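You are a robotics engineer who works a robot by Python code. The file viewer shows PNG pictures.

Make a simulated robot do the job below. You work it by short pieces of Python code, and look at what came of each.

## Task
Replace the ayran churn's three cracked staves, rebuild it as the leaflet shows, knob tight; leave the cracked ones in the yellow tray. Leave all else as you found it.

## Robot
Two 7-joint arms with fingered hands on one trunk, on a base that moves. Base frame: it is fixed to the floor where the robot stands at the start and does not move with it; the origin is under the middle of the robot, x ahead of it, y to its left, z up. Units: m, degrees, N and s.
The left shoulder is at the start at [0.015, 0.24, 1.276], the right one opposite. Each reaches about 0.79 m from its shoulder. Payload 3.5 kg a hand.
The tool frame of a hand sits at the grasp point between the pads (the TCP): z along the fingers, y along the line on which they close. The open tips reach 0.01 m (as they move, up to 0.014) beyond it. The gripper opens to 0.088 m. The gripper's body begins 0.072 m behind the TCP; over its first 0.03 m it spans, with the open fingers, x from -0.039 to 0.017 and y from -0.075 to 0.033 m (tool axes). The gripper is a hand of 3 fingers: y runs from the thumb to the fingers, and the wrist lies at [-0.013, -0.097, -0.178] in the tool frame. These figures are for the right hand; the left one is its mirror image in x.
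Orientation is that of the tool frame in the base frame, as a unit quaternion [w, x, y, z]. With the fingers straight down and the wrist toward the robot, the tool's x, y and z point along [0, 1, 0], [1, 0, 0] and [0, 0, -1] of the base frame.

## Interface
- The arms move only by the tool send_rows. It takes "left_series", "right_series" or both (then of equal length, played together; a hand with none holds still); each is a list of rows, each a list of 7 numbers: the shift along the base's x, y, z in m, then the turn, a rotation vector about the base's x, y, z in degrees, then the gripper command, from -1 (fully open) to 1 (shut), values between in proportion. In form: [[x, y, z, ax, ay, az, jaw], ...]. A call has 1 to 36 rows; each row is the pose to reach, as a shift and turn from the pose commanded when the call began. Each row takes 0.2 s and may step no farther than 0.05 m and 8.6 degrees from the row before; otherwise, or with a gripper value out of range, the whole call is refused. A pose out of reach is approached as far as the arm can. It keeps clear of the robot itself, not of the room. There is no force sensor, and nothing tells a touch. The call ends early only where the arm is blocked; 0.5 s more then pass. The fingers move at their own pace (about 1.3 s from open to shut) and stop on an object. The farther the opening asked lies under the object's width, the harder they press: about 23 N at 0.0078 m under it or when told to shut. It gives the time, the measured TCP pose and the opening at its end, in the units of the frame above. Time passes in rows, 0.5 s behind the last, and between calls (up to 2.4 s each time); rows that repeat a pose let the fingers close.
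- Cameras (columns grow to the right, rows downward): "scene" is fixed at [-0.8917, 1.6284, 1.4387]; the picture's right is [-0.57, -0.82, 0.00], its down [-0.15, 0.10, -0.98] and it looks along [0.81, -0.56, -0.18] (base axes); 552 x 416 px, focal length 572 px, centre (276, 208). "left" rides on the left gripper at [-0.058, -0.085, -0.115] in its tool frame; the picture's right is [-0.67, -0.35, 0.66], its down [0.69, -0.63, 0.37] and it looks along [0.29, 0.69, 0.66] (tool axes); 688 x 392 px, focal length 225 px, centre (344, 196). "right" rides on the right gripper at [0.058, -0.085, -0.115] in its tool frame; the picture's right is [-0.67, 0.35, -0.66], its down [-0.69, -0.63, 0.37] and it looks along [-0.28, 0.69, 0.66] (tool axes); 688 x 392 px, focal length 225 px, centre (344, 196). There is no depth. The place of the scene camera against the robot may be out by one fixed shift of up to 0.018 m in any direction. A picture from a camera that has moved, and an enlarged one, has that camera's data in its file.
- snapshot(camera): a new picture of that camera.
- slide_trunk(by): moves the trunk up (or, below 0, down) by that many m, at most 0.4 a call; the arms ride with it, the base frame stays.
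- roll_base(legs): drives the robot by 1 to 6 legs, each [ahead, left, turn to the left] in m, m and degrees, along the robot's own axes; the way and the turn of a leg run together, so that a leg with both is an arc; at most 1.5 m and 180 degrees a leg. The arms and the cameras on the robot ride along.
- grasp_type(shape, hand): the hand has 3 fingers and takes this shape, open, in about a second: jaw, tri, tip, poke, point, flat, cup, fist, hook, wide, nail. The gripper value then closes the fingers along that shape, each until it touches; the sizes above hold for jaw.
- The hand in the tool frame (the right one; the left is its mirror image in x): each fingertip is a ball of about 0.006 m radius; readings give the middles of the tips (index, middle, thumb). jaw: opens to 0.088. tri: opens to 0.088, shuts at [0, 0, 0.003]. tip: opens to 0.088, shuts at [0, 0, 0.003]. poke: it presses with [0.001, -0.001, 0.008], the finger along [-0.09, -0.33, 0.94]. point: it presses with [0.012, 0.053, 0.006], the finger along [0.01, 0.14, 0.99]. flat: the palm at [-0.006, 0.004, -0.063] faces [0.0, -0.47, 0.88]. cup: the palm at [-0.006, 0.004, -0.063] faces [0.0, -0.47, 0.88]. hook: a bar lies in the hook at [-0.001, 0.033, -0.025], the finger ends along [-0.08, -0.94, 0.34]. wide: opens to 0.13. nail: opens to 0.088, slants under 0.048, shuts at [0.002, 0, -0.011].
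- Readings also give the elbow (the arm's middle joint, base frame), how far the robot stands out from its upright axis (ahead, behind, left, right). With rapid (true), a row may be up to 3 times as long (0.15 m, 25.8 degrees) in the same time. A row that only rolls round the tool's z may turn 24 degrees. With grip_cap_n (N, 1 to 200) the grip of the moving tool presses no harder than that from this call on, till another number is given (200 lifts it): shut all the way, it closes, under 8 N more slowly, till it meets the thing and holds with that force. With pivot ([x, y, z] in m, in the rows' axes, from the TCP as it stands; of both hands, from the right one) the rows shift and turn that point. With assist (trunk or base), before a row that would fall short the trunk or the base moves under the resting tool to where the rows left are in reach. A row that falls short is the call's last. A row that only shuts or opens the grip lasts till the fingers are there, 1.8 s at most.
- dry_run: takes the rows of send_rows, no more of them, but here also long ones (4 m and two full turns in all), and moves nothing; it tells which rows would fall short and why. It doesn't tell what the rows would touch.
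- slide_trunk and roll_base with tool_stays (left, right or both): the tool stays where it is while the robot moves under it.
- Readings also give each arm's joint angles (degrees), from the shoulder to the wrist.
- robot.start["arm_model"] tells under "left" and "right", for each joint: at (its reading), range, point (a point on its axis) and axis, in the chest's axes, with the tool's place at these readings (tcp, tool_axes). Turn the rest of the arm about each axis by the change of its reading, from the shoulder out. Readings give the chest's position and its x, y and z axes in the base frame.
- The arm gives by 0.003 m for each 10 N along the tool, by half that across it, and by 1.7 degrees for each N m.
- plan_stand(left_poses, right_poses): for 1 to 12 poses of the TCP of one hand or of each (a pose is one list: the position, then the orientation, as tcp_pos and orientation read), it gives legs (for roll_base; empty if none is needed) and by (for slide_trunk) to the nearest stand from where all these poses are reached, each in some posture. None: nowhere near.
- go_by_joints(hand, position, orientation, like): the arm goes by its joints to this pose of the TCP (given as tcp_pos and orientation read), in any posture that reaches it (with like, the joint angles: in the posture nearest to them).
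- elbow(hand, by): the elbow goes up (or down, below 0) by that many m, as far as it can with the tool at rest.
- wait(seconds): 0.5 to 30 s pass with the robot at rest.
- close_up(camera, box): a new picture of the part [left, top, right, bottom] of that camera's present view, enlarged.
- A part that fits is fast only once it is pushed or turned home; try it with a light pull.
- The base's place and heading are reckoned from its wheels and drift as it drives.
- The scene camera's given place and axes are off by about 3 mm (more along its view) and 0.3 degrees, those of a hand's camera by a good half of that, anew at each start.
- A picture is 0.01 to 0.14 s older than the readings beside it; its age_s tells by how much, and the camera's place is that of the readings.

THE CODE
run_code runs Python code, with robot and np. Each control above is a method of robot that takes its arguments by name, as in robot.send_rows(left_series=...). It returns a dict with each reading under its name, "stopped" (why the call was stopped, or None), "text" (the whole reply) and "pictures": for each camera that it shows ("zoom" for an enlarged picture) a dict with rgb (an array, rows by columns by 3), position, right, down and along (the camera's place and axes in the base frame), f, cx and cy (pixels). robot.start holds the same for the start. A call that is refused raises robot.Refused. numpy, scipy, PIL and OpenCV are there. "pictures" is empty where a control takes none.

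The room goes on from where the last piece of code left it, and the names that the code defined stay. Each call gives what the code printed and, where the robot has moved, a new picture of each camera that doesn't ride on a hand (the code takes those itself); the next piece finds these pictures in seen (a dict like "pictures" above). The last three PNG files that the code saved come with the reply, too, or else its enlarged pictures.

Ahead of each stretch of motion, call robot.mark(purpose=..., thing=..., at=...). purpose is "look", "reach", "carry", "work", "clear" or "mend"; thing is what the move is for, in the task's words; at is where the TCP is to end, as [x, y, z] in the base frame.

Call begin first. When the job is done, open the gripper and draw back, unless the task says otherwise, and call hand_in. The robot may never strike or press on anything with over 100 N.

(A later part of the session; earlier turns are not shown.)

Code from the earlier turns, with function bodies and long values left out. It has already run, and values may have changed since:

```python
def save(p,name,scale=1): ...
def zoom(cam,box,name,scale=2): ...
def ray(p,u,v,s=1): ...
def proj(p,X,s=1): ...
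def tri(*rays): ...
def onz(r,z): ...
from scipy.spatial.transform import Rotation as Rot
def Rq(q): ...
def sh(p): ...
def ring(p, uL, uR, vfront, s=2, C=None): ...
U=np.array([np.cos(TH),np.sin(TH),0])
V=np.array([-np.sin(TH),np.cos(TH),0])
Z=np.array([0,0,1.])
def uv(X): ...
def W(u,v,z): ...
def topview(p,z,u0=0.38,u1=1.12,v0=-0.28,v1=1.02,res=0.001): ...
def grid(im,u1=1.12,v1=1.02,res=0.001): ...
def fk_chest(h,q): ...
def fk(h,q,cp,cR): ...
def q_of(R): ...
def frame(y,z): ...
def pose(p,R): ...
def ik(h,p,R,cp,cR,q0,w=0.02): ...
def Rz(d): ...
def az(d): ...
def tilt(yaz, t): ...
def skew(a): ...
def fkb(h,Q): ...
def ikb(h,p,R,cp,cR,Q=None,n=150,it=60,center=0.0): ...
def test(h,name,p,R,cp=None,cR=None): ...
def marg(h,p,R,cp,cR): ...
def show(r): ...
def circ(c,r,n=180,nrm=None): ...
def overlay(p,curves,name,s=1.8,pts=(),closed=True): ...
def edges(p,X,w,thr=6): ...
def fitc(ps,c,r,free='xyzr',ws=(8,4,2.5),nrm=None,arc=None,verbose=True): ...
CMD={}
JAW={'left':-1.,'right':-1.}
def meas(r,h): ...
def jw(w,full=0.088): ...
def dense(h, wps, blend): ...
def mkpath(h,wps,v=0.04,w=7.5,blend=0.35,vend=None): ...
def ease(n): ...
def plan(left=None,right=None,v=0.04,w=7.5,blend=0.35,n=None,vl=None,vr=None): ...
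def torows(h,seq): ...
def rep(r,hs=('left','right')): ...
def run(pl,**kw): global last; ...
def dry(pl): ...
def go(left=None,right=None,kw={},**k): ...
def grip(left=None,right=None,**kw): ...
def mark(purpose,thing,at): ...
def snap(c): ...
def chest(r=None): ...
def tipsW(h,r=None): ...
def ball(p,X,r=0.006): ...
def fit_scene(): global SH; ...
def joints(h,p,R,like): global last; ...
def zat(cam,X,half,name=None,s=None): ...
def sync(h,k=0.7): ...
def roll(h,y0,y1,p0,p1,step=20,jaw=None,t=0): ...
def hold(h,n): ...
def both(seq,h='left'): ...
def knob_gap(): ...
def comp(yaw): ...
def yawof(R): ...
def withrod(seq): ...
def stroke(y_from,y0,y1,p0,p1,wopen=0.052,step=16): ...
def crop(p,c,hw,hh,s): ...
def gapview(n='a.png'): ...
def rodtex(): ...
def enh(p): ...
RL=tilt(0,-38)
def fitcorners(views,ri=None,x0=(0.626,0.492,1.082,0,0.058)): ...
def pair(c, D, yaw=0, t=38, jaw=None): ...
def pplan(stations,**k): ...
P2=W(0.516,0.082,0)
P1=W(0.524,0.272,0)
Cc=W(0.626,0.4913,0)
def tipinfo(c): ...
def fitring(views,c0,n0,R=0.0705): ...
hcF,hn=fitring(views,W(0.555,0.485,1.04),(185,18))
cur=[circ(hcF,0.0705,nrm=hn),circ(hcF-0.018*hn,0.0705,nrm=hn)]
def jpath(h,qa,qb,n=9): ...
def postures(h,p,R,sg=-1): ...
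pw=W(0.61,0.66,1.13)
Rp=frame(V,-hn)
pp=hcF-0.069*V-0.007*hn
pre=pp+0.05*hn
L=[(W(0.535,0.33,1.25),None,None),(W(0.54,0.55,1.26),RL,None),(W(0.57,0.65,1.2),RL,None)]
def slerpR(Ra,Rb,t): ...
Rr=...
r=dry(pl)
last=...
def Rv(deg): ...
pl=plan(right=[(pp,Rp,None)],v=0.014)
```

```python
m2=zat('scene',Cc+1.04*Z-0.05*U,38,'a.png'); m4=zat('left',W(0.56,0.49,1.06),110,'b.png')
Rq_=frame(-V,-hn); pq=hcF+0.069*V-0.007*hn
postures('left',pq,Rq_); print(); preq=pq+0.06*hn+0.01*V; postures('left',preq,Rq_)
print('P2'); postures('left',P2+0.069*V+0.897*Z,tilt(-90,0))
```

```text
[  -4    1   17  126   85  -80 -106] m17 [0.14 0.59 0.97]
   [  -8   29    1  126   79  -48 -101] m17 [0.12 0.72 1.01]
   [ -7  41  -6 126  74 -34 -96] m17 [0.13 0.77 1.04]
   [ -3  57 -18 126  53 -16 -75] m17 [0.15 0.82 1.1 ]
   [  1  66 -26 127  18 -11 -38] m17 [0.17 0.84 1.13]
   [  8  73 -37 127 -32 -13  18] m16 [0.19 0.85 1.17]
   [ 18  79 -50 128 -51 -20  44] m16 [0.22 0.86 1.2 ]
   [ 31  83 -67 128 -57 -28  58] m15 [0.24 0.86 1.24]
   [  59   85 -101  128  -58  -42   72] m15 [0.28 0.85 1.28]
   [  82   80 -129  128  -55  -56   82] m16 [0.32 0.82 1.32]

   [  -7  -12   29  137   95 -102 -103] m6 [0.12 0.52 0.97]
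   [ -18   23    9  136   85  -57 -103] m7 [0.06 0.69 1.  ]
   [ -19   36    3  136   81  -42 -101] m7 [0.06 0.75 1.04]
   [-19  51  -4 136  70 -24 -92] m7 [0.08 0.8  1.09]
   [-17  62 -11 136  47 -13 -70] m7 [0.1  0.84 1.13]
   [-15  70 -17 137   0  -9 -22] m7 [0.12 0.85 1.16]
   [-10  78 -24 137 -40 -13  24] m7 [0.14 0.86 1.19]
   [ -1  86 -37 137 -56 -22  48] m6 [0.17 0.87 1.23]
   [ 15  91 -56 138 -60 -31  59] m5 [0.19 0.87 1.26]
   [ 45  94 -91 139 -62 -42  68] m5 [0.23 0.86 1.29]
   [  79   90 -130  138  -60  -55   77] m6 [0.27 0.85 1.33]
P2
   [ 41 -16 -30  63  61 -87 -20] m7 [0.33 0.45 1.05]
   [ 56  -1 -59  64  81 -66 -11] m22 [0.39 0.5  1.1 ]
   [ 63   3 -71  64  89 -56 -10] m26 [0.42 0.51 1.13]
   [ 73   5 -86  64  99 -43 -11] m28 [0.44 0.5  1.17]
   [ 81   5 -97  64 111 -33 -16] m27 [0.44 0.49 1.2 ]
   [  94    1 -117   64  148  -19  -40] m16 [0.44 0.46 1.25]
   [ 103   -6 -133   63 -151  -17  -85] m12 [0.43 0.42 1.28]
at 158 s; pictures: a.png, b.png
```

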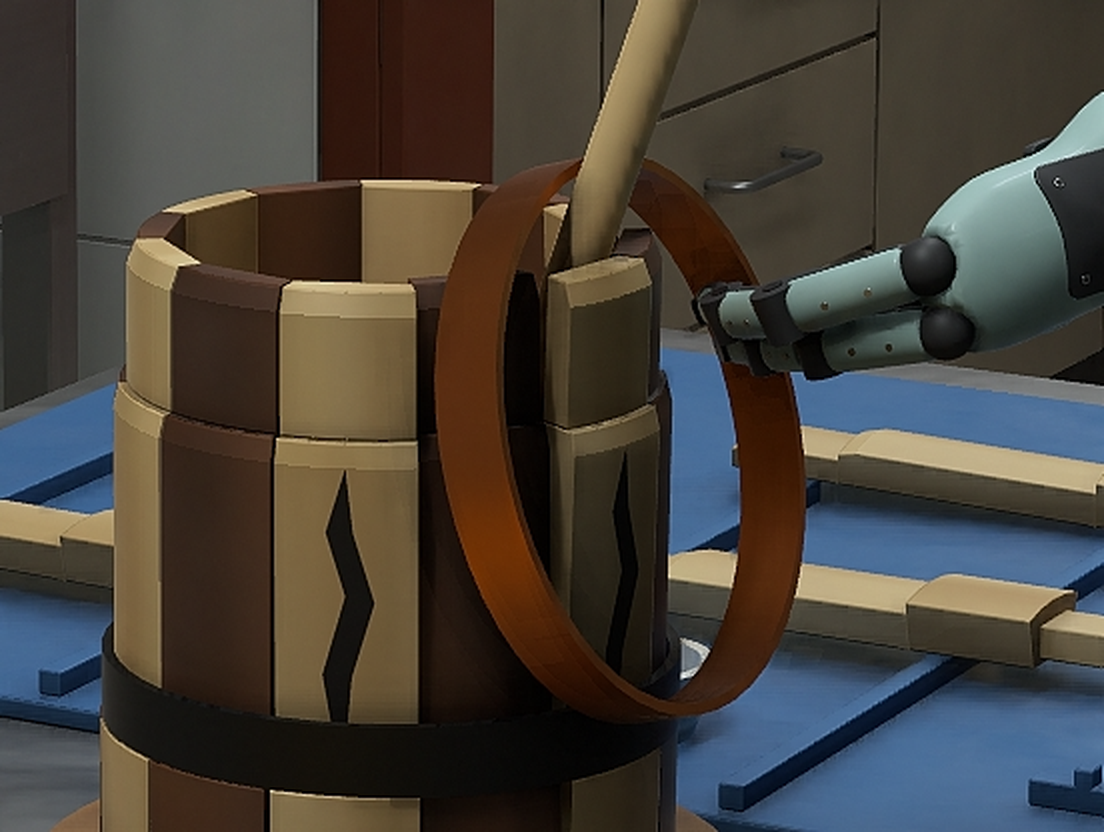

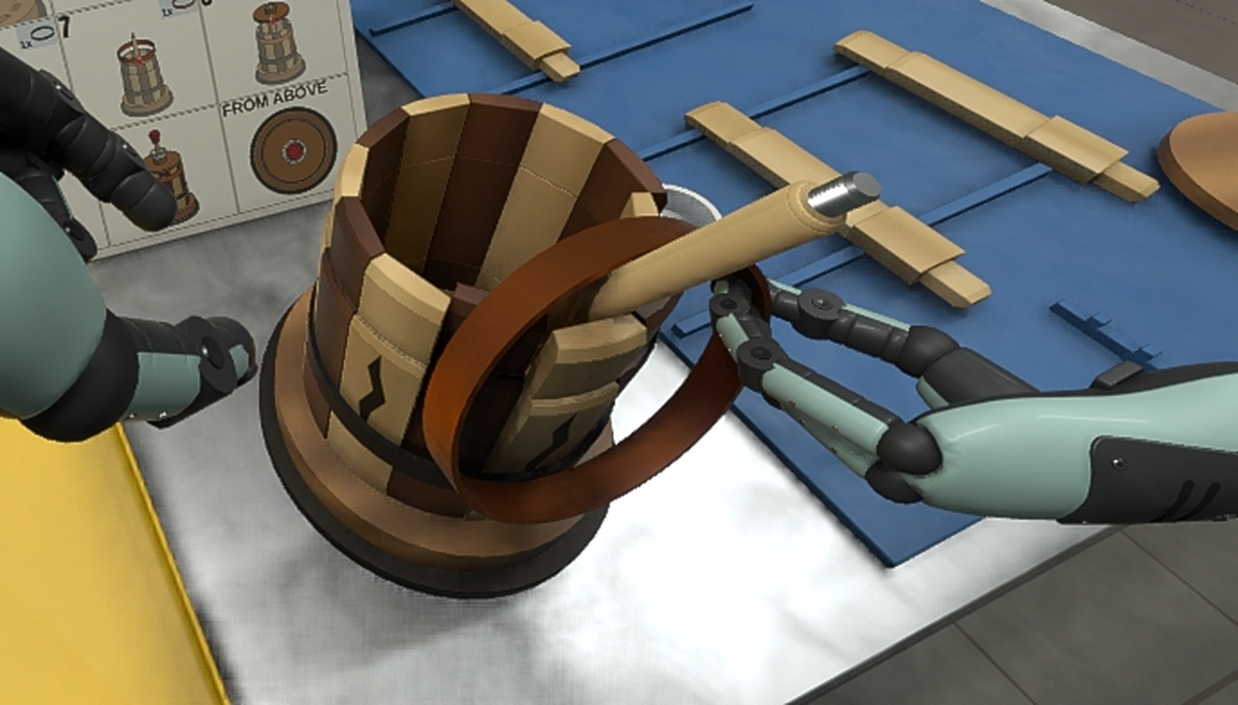

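```python
views=[(sh(m2),2,np.array([(535,205),(512,280),(502,350),(510,470),(545,580),(600,665),(665,704),(700,200),(765,300),(800,420),(800,540),(775,640)])),
(m4,1.8,np.array([(640,250),(560,293),(500,355),(462,425),(455,480),(490,517),(560,520),(640,490),(710,430),(700,243)]))]
hcF,hn=fitring(views,hcF+0.008*Z,(183,15))
cur=[circ(hcF,0.0705,nrm=hn),circ(hcF-0.018*hn,0.0705,nrm=hn)]
overlay(m4,cur+[ball(m4,t) for t in tipsW('right')],'b.png')
T=tipsW('right'); gp=(T[0]+T[1])/4+T[2]/2; e=gp-hcF; print('pinch depth',e@hn); e-=hn*(e@hn); print(np.linalg.norm(e),uv(e/np.linalg.norm(e)))
er=e/np.linalg.norm(e)
Rq_=frame(er,-hn); pq=hcF-0.069*er-0.007*hn; print(uv(pq),'radial',np.linalg.norm((pq-Cc)[:2]))
preq=pq+0.045*hn+0.005*V
cp,cR=chest(); Q,err,mg,el=ikb('left',preq+0.03*V,Rq_,cp,cR,Q=[[-8,35,1,130,79,-48,-101]]); print(Q,err,mg); jpath('left',last['left_joint angles'],Q[0],9)
```

```text
ring [0.5522 0.4886 1.0413] [176.5815  16.6308] rms mm 1.68
pinch depth -0.007086649373751247
0.0701869526564664 [ 0.0037 -0.9782  0.2077]
[0.5587 0.5557 1.025 ] radial 0.09319714594962986
[[ -18.0936   34.0413    5.794   127.2802  101.9682  -39.9408 -112.9749]] [0.] [16.7198]
   [0.569 0.647 1.202] z [ 0.   -0.61 -0.79] wr [0.47 0.77 1.33] el [0.2  0.85 1.38]
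   [0.562 0.595 1.154] z [-0.1  -0.39 -0.92] wr [0.5  0.71 1.3 ] el [0.25 0.84 1.37]
   [0.547 0.54  1.108] z [-0.08 -0.26 -0.96] wr [0.51 0.66 1.26] el [0.29 0.84 1.33]
   [0.528 0.487 1.076] z [ 0.03 -0.26 -0.97] wr [0.5  0.62 1.22] el [0.31 0.83 1.28]
   [0.513 0.444 1.061] z [ 0.18 -0.37 -0.91] wr [0.49 0.6  1.19] el [0.31 0.82 1.21]
   [0.51  0.424 1.062] z [ 0.38 -0.5  -0.78] wr [0.47 0.6  1.16] el [0.28 0.81 1.14]
   [0.519 0.44  1.066] z [ 0.62 -0.52 -0.6 ] wr [0.44 0.62 1.13] el [0.23 0.8  1.09]
   [0.529 0.498 1.06 ] z [ 0.83 -0.36 -0.42] wr [0.41 0.65 1.11] el [0.15 0.77 1.05]
   [0.516 0.593 1.038] z [ 0.96 -0.06 -0.29] wr [0.35 0.7  1.08] el [0.07 0.74 1.03]
at 158 s; pictures: b.png
```

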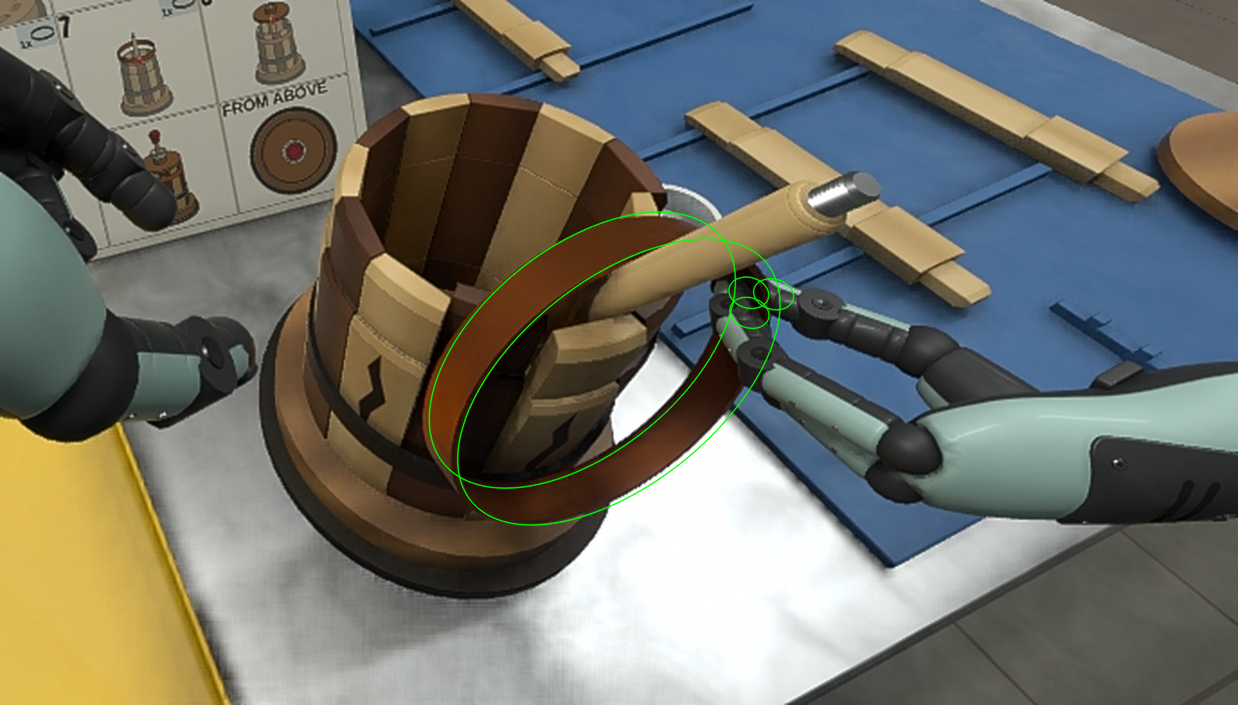

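```python
mark('mend','copper hoop',preq)
last=robot.elbow(hand='left',by=-0.27); print(last['text'].split('time:')[0]); rep(last)
sync('left',0.7)
pl=plan(left=[(W(0.53,0.63,1.10),slerpR(CMD['left'][1],Rq_,0.6),jw(0.026)),(preq+0.02*V+0.005*hn,slerpR(CMD['left'][1],Rq_,0.93),None),(preq-0.004*V,Rq_,None)]); r=dry(pl)
if 'every row' in r['text']:
    run(pl); rep(last,['right'])
    g=zat('left',pq,90); overlay(g,cur+[ball(g,t) for t in tipsW('left')],'a.png',pts=[pq]); z=zat('scene',Cc+1.04*Z-0.05*U,45,'b.png')
```

```text
t 160.5 stopped None
  left [0.5697 0.6491 1.1992] err mm [-0.3 -0.9 -0.8] rot 0.2 w 0.0284 q [ 19  77   5 111 117 -76  62] el [0.23 0.86 1.22]
  right [0.5571 0.4227 1.0546] err mm [ 0.4 -0.4 -0.3] rot 0.3 w 0.0001 q [ 68  26 -88 116   6 -79  36] el [0.44 0.04 1.17]
dry 18 every row is in reach
left fingertips at the last pose, as now bent (base frame): [[0.231, 0.713, 1.041], [0.185, 0.719, 1.056], [0.214, 0.747, 1.034]]
t 164.6 stopped None
  left [0.5152 0.559  1.0383] err mm [-0.4 -0.3  0.4] rot 0.3 w 0.0284 q [ -17   36   -2  131   88  -33 -105] el [0.08 0.75 1.03]
t 164.6 stopped None
  right [0.5568 0.422  1.0543] err mm [ 0.1 -1.  -0.6] rot 0.3 w 0.0001 q [ 68  26 -88 115   6 -78  36] el [0.44 0.05 1.17]
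at 165 s; pictures: scene, a.png, b.png
```

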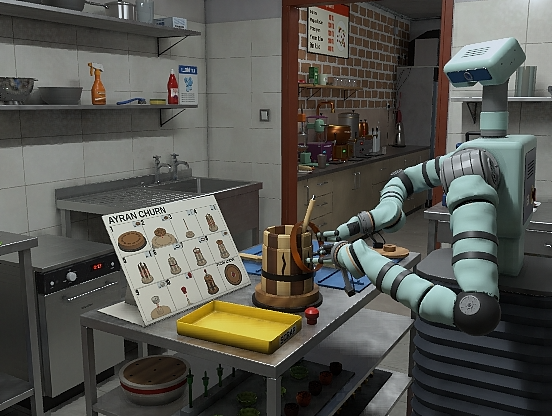

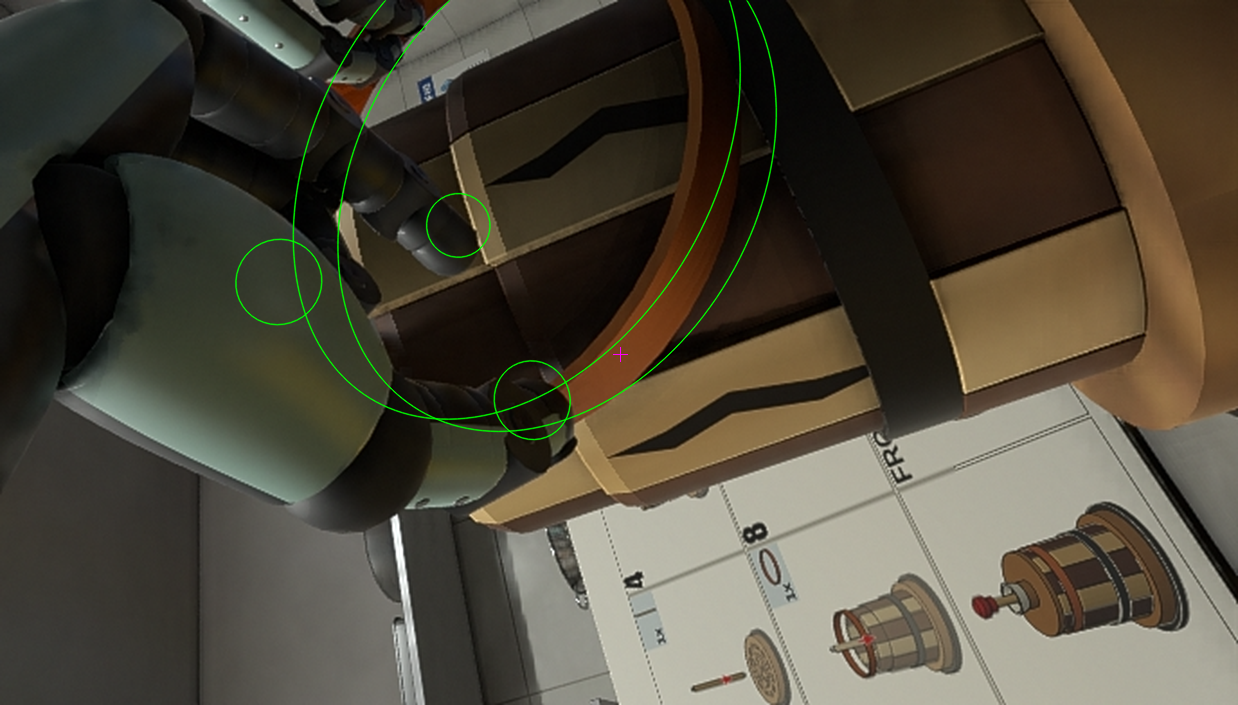

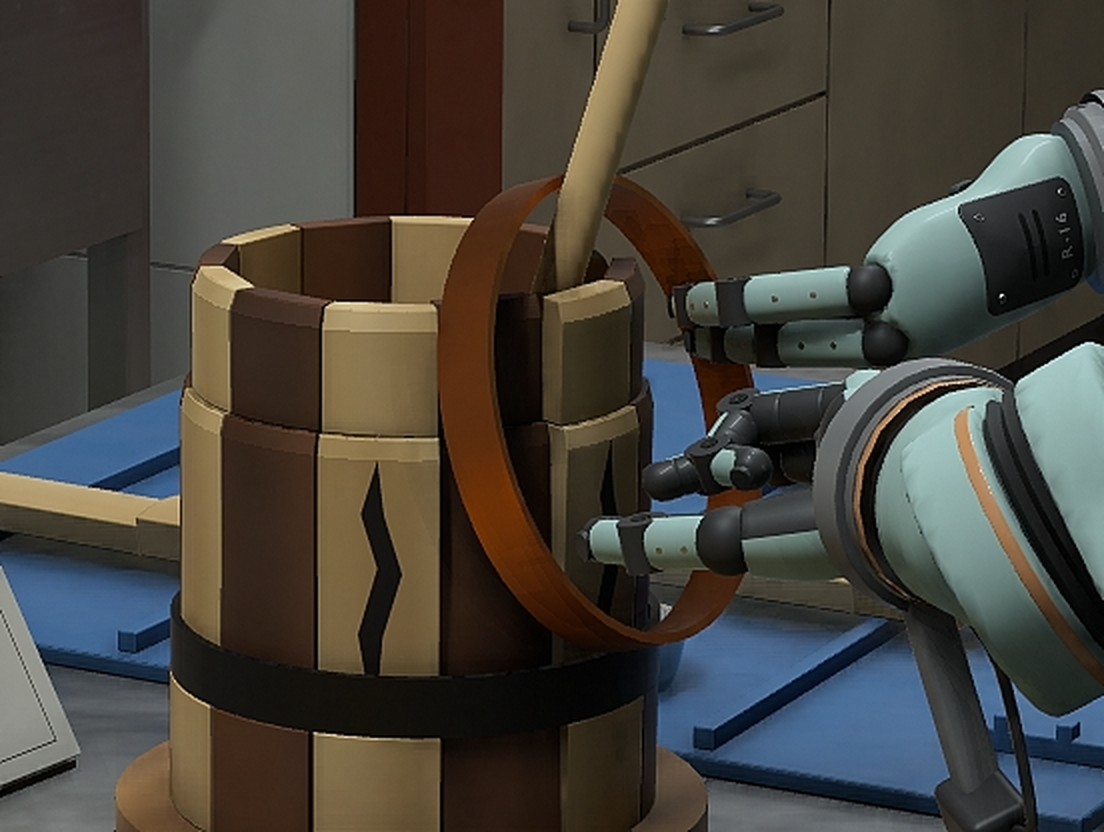

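```python
m2=z
views=[(sh(m2),2,np.array([(520,225),(497,300),(494,380),(510,480),(550,565),(600,615),(660,205),(700,250),(750,380)])),
(g,1.8,np.array([(688,20),(703,110),(690,200),(660,280),(620,337),(575,378)]))]
T=tipsW('right'); gp=(T[0]+T[1])/4+T[2]/2
hcF,hn=fitring(views,hcF+0.008*Z,(178,18))
cur=[circ(hcF,0.0705,nrm=hn),circ(hcF-0.018*hn,0.0705,nrm=hn)]
e=gp-hcF; print('pinch depth',e@hn); e-=hn*(e@hn); print(np.linalg.norm(e),uv(e/np.linalg.norm(e))); er=e/np.linalg.norm(e)
Rq_=frame(er,-hn); pq=hcF-0.069*er-0.007*hn; print(uv(pq),'radial',np.linalg.norm((pq-Cc)[:2]))
overlay(g,cur,'a.png',pts=[pq]); overlay(sh(m2),cur,'b.png',2,pts=[pq])
```

```text
ring [0.5527 0.4922 1.0495] [176.5658  17.1531] rms mm 1.13
pinch depth -0.009183319368280738
0.0721153789679005 [-0.0213 -0.9921  0.1235]
[0.5608 0.5603 1.039 ] radial 0.09492769230211433
at 165 s; pictures: a.png, b.png
```

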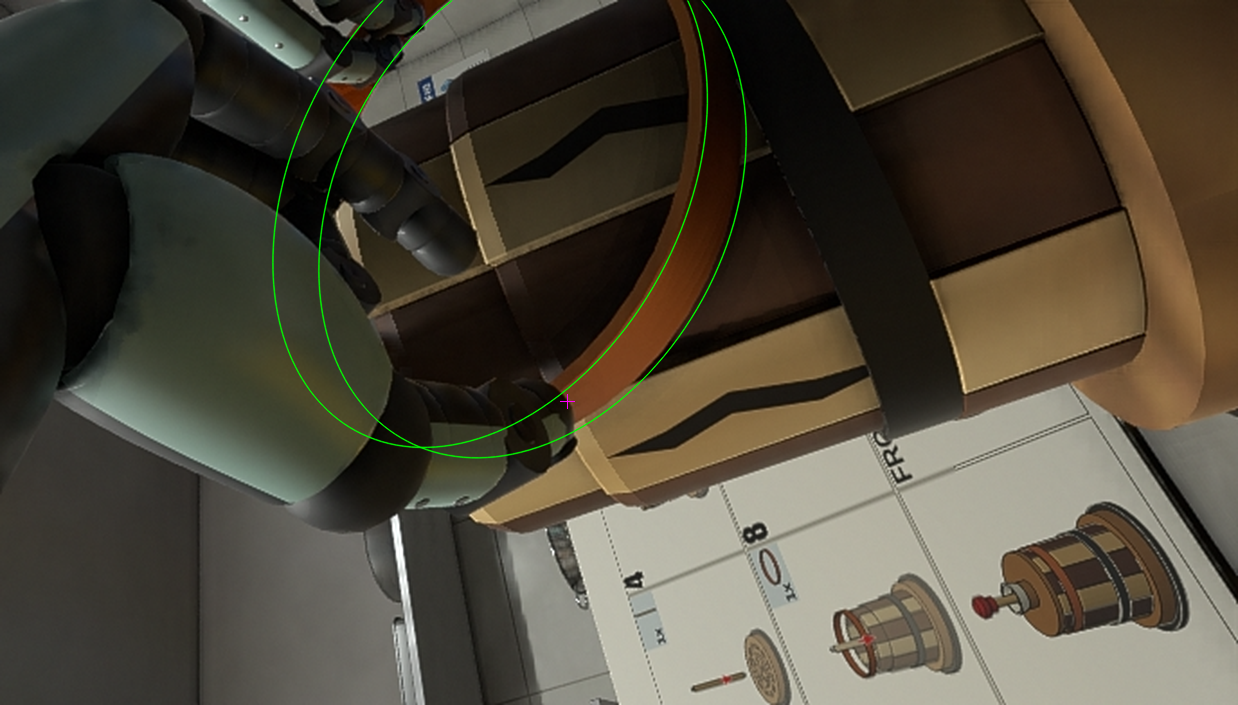

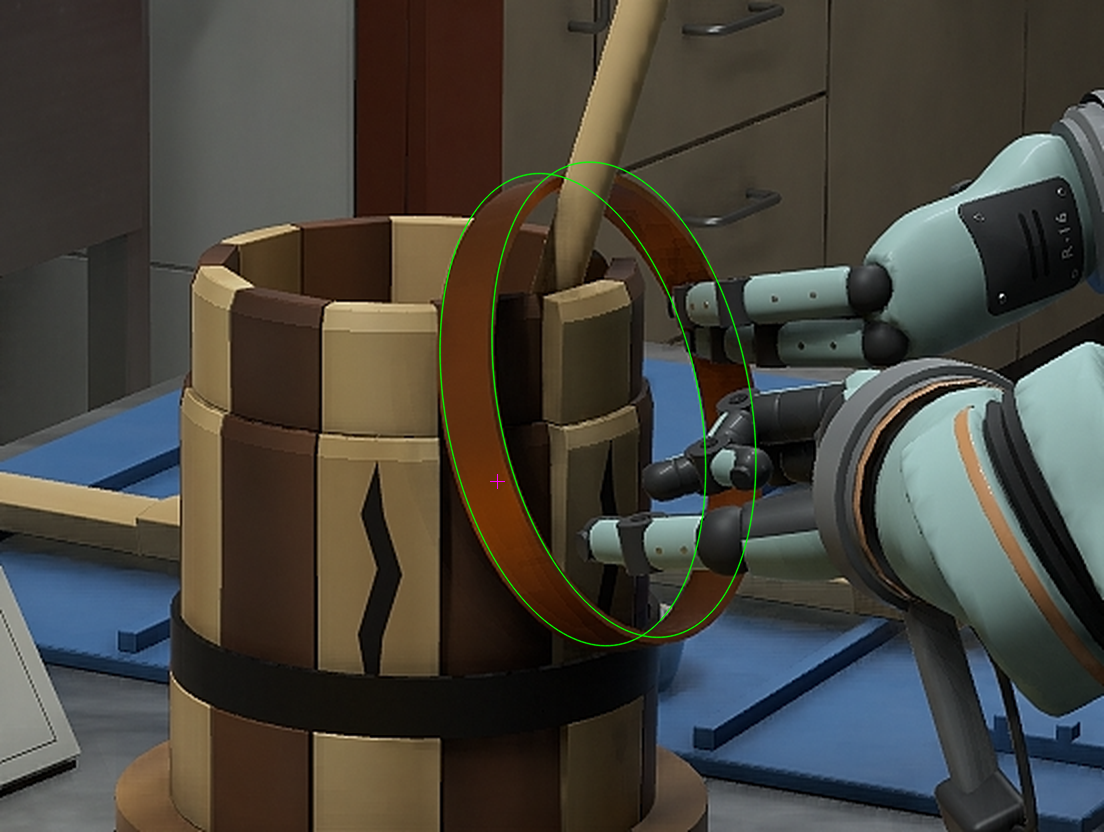

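```python
pq2=pq-0.0015*V-0.001*Z
mark('mend','copper hoop',pq2)
pl=plan(left=[(pq2+0.02*hn,Rq_,None),(pq2,Rq_,None)],v=0.014); pl['left'].append((pq2,Rq_,1.0)); run(pl,grip_cap_n=200)
print(last['left_fingertips'])
z=zat('scene',Cc+1.04*Z-0.05*U,45,'b.png')
# rigid object frame: x along the hand line (right to left), z the ring's normal
def rigid(c0,R0,stations,v=0.012,w=4.0,blend=0.35):
    rel={h:(R0.T@(CMD[h][0]-c0),R0.T@CMD[h][1]) for h in('left','right')}
    CMD['obj']=(c0,R0); JAW['obj']=0
    seq=plan_one('obj',[(c,R,None) for c,R in stations],v,w,blend)
    return {h:[(c+R@rel[h][0],R@rel[h][1],JAW[h]) for c,R,_ in seq] for h in rel}
def plan_one(h,wps,v,w,blend):
    ev,S=mkpath(h,wps,v,w,blend); n=int(np.ceil(S))+1
    return [(lambda a:(a[0],a[1].as_matrix(),a[2]))(ev(t*S)) for t in ease(n)]
c0=hcF-0.009*hn; R0=frame(-er,hn); Rflat=frame(V,Z)
pl=rigid(c0,R0,[(c0+0.02*Z,R0),(W(0.563,0.4915,1.115),slerpR(R0,Rflat,0.4)),(W(0.575,0.4915,1.14),slerpR(R0,Rflat,0.85)),(W(0.61,0.4915,1.145),Rflat),(W(0.615,0.4915,1.215),Rflat)],v=0.014,w=4.5); dry(pl)
```

```text
t 167.6 stopped None
  left [0.5607 0.5593 1.0384] err mm [-0.1  0.5  0.4] rot 0.2 w 0.0021 q [ -7  38  -4 125  83 -36 -98] el [0.13 0.76 1.03]
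[[-0.0006, 0.0046, 0.0027], [0.0067, -0.0032, -0.0417], [-0.0001, -0.0049, 0.0022]]
dry 24 every row is in reach
left fingertips at the last pose, as now bent (base frame): [[0.31, 0.766, 1.214], [0.314, 0.777, 1.259], [0.307, 0.775, 1.215]]
right fingertips at the last pose, as now bent (base frame): [[0.367, 0.647, 1.216], [0.377, 0.654, 1.214], [0.373, 0.641, 1.217]]
at 168 s; pictures: scene, b.png
```

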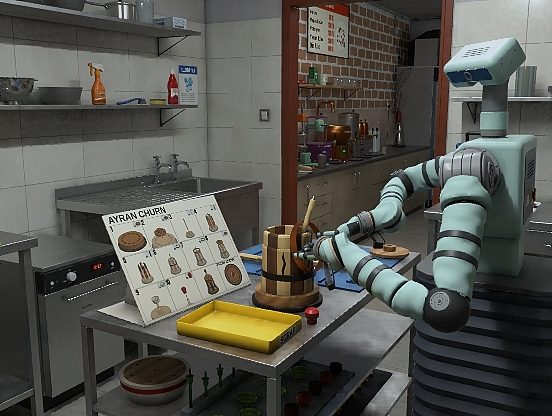

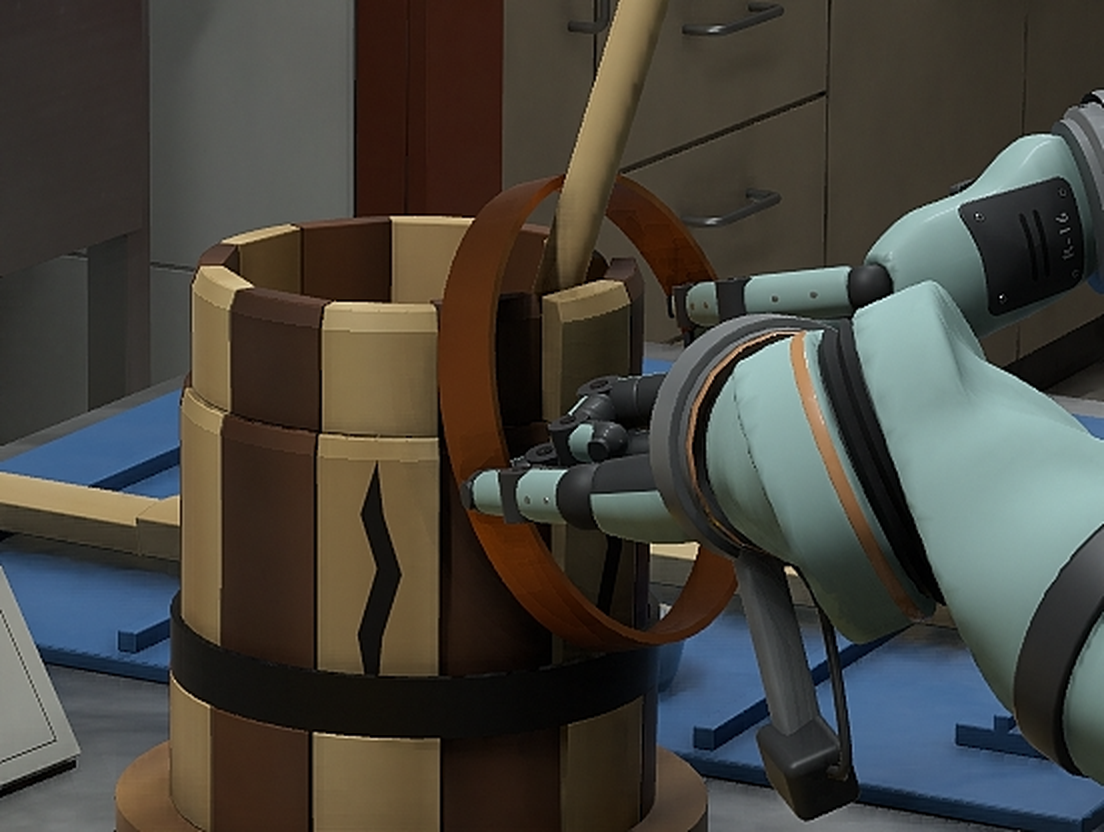

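```python
mark('mend','copper hoop',pl['right'][-1][0])
k=18
run({h:s[:k] for h,s in pl.items()})
z=zat('scene',Cc+1.12*Z-0.02*U,55,'b.png'); g=zat('right',W(0.6,0.49,1.12),170,'a.png')
```

```text
t 171.7 stopped None
  left [0.6038 0.56   1.1468] err mm [1.5 0.9 0.5] rot 0.5 w 0.0017 q [  59   62  -36   90  141 -102  -21] el [0.36 0.79 1.24]
  right [0.6038 0.4215 1.1478] err mm [ 1.6 -0.8 -0.2] rot 0.6 w 0.0001 q [ 88  30 -66  82 116 -66   0] el [0.46 0.06 1.29]
at 172 s; pictures: scene, b.png, a.png
```

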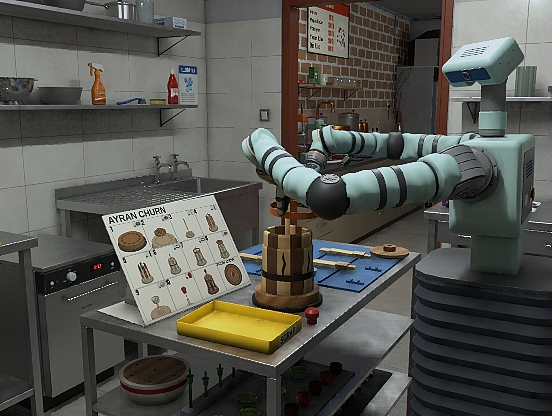

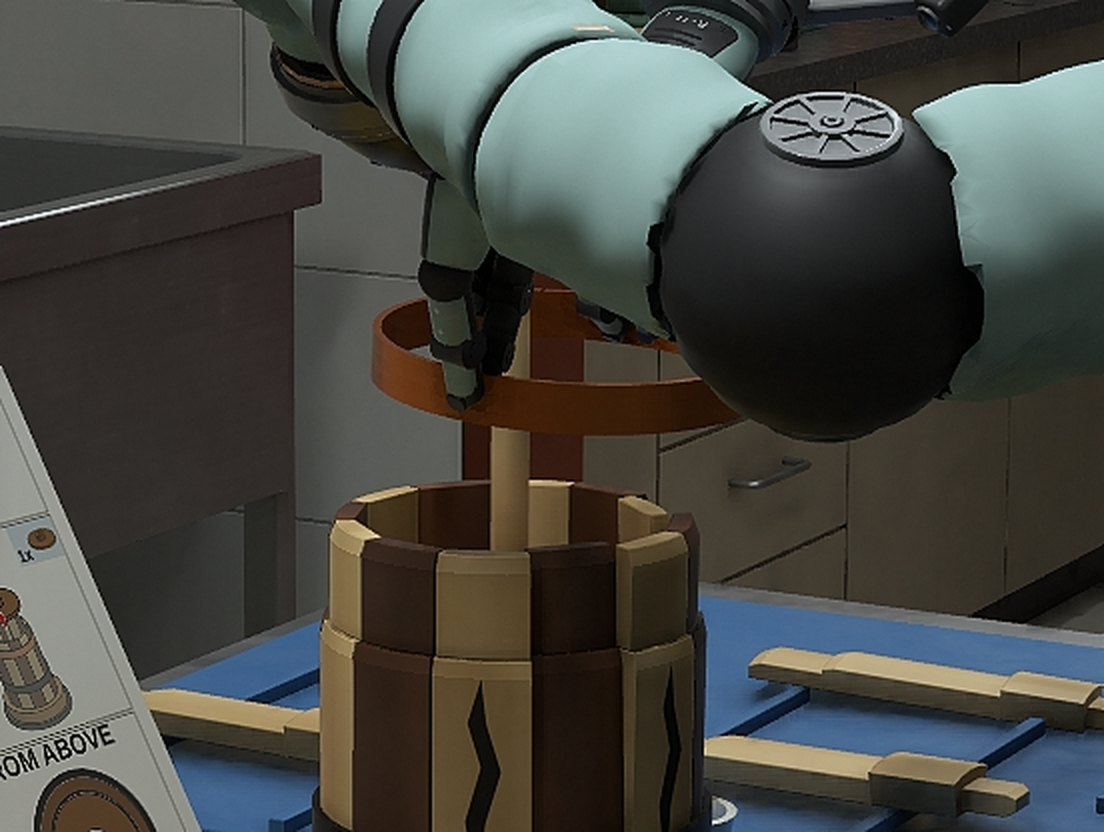

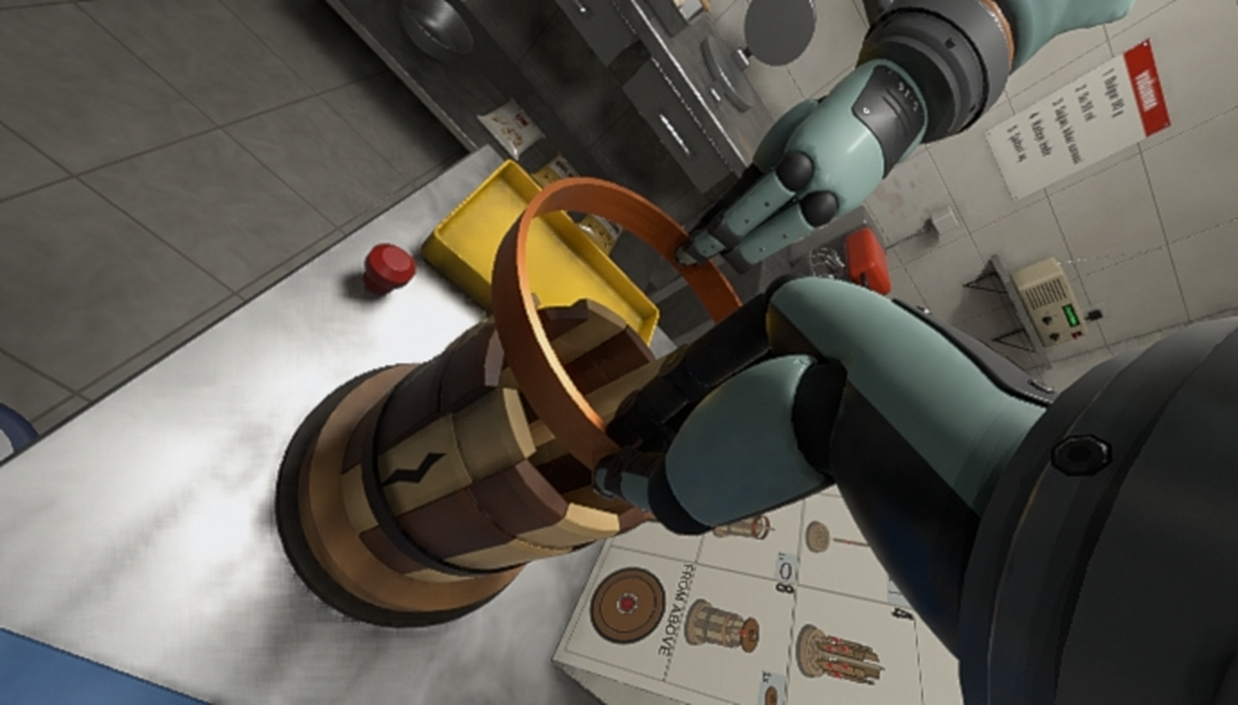

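```python
c1=(CMD['left'][0]+CMD['right'][0])/2-0.002*Z; print(uv(c1))
pl=rigid(c1,Rflat,[(W(0.612,0.4915,1.228),Rflat),(W(0.585,0.38,1.222),Rflat),(W(0.535,0.16,1.06),Rflat),(P2+0.97*Z,Rflat),(P2+0.915*Z,Rflat)],v=[0.02,0.025,0.03,0.025,0.02],blend=0.25); r=dry(pl)
if 'every row' in r['text']:
    mark('mend','copper hoop',pl['right'][-1][0]); run(pl)
    z=zat('scene',P2+0.9*Z,35,'b.png'); g=zat('right',P2+0.9*Z,170,'a.png'); g2=zat('left',P2+0.9*Z,170,'c.png')
```

```text
[0.6022 0.4907 1.1451]
dry 27 every row is in reach
left fingertips at the last pose, as now bent (base frame): [[0.4, 0.356, 0.914], [0.403, 0.365, 0.966], [0.397, 0.364, 0.916]]
right fingertips at the last pose, as now bent (base frame): [[0.455, 0.236, 0.916], [0.467, 0.244, 0.916], [0.463, 0.229, 0.917]]
t 177.6 stopped None
  left [0.5165 0.1501 0.9164] err mm [ 0.4 -0.4  0.2] rot 0.4 w 0.0017 q [ 60   3 -64  69  82 -63  -6] el [0.41 0.51 1.12]
  right [0.5154 0.0097 0.918 ] err mm [-0.5 -3.8  0.2] rot 0.1 w 0.0001 q [ 30  75 -50  96 133 -59 -65] el [ 0.25 -0.19  1.2 ]
at 178 s; pictures: scene, b.png, a.png, c.png
```

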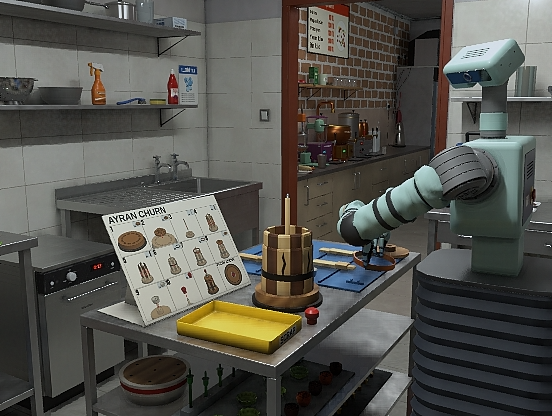

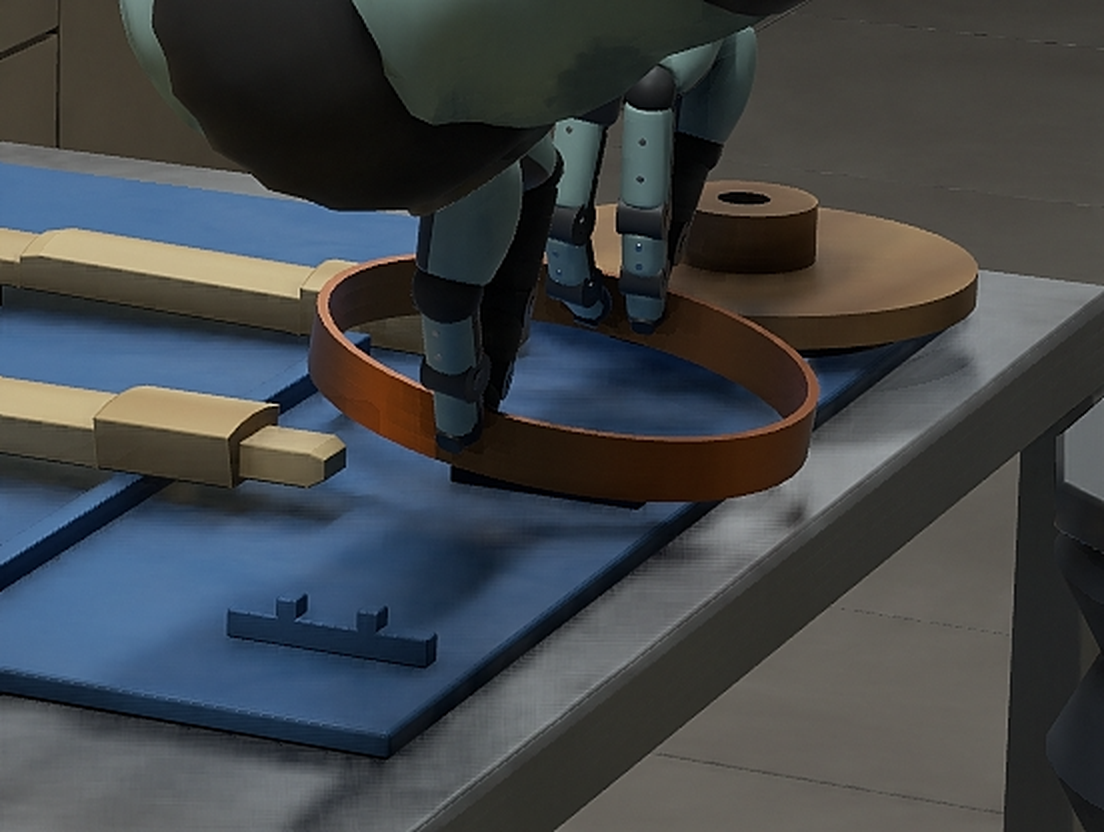

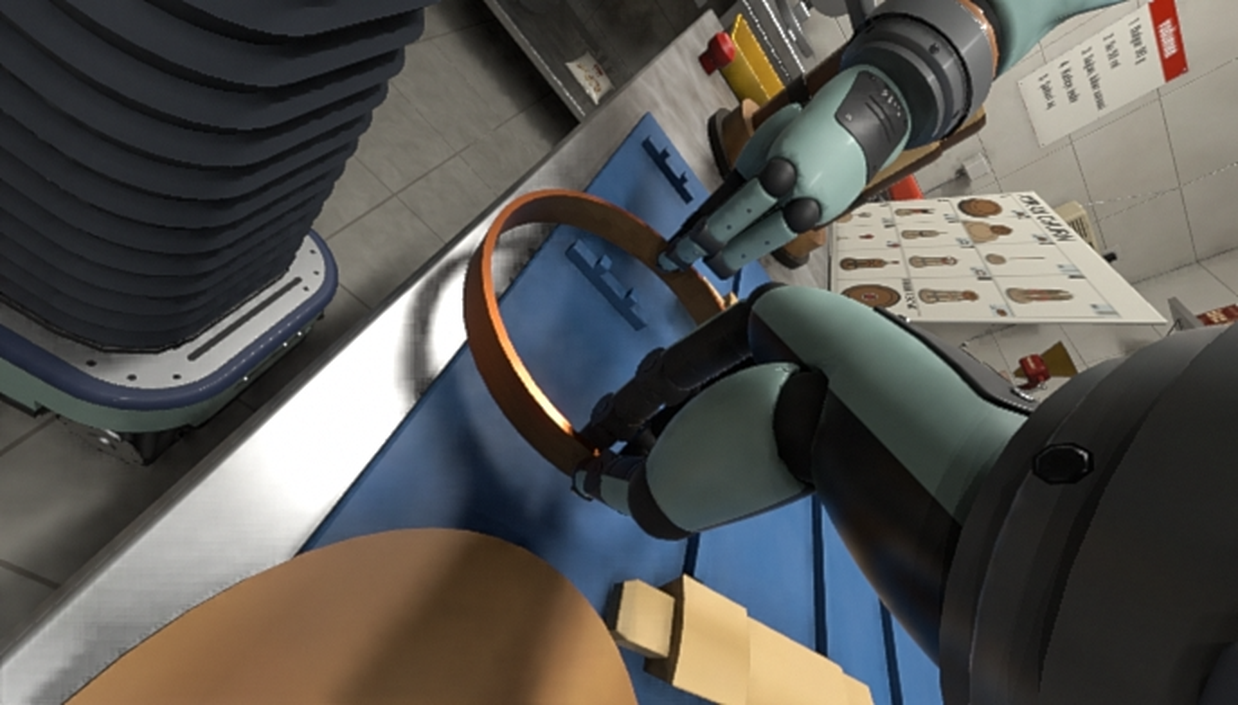

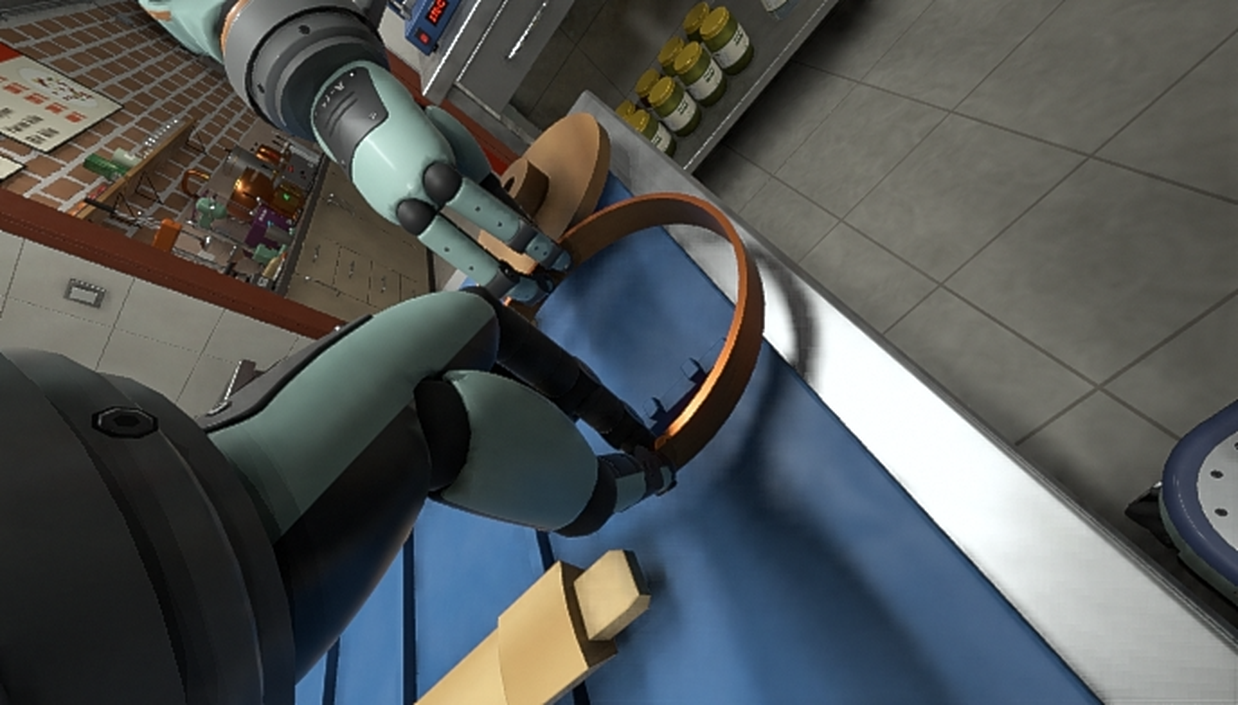

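```python
c1=P2+0.915*Z
pl=rigid(c1,Rflat,[(P2+0.8955*Z,Rv(6)@Rflat)],v=0.006,w=2.5)
mark('mend','copper hoop',pl['right'][-1][0]); run(pl)
mark('clear','copper hoop',CMD['right'][0]+0.05*Z)
grip(left=jw(0.022),right=jw(0.022))
go(left=[(CMD['left'][0]+0.05*Z,None,None)],right=[(CMD['right'][0]+0.05*Z,None,None)],v=0.02)
z=zat('scene',P2+0.9*Z,35,'b.png'); z2=zat('scene',Cc+1.05*Z,60,'a.png')
```

```text
t 179.0 stopped None
  left [0.5167 0.1504 0.9009] err mm [0.5 0.  4.2] rot 0.3 w 0.0017 q [ 60   0 -62  60  90 -64 -13] el [0.4  0.5  1.12]
  right [0.5167 0.011  0.9003] err mm [ 0.5 -2.6  2. ] rot 0.4 w 0.0001 q [ 34  71 -54  88 136 -66 -63] el [ 0.27 -0.17  1.19]
t 180.5 stopped None
  left [0.5158 0.1502 0.8974] err mm [-0.4 -0.2  0.7] rot 0.3 w 0.0254 q [ 60   0 -62  60  90 -64 -13] el [0.4  0.5  1.11]
  right [0.5181 0.0118 0.8976] err mm [ 1.9 -1.8 -0.7] rot 0.4 w 0.0214 q [ 34  71 -54  88 136 -65 -63] el [ 0.27 -0.17  1.19]
t 182.3 stopped None
  left [0.5165 0.151  0.9471] err mm [0.3 0.6 0.4] rot 0.3 w 0.0195 q [ 63   4 -61  68  92 -69  -4] el [0.42 0.51 1.13]
  right [0.517  0.0126 0.9481] err mm [ 0.8 -1.  -0.2] rot 0.4 w 0.0224 q [ 36  76 -52  95 139 -68 -57] el [ 0.26 -0.18  1.22]
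at 182 s; pictures: scene, b.png, a.png
```

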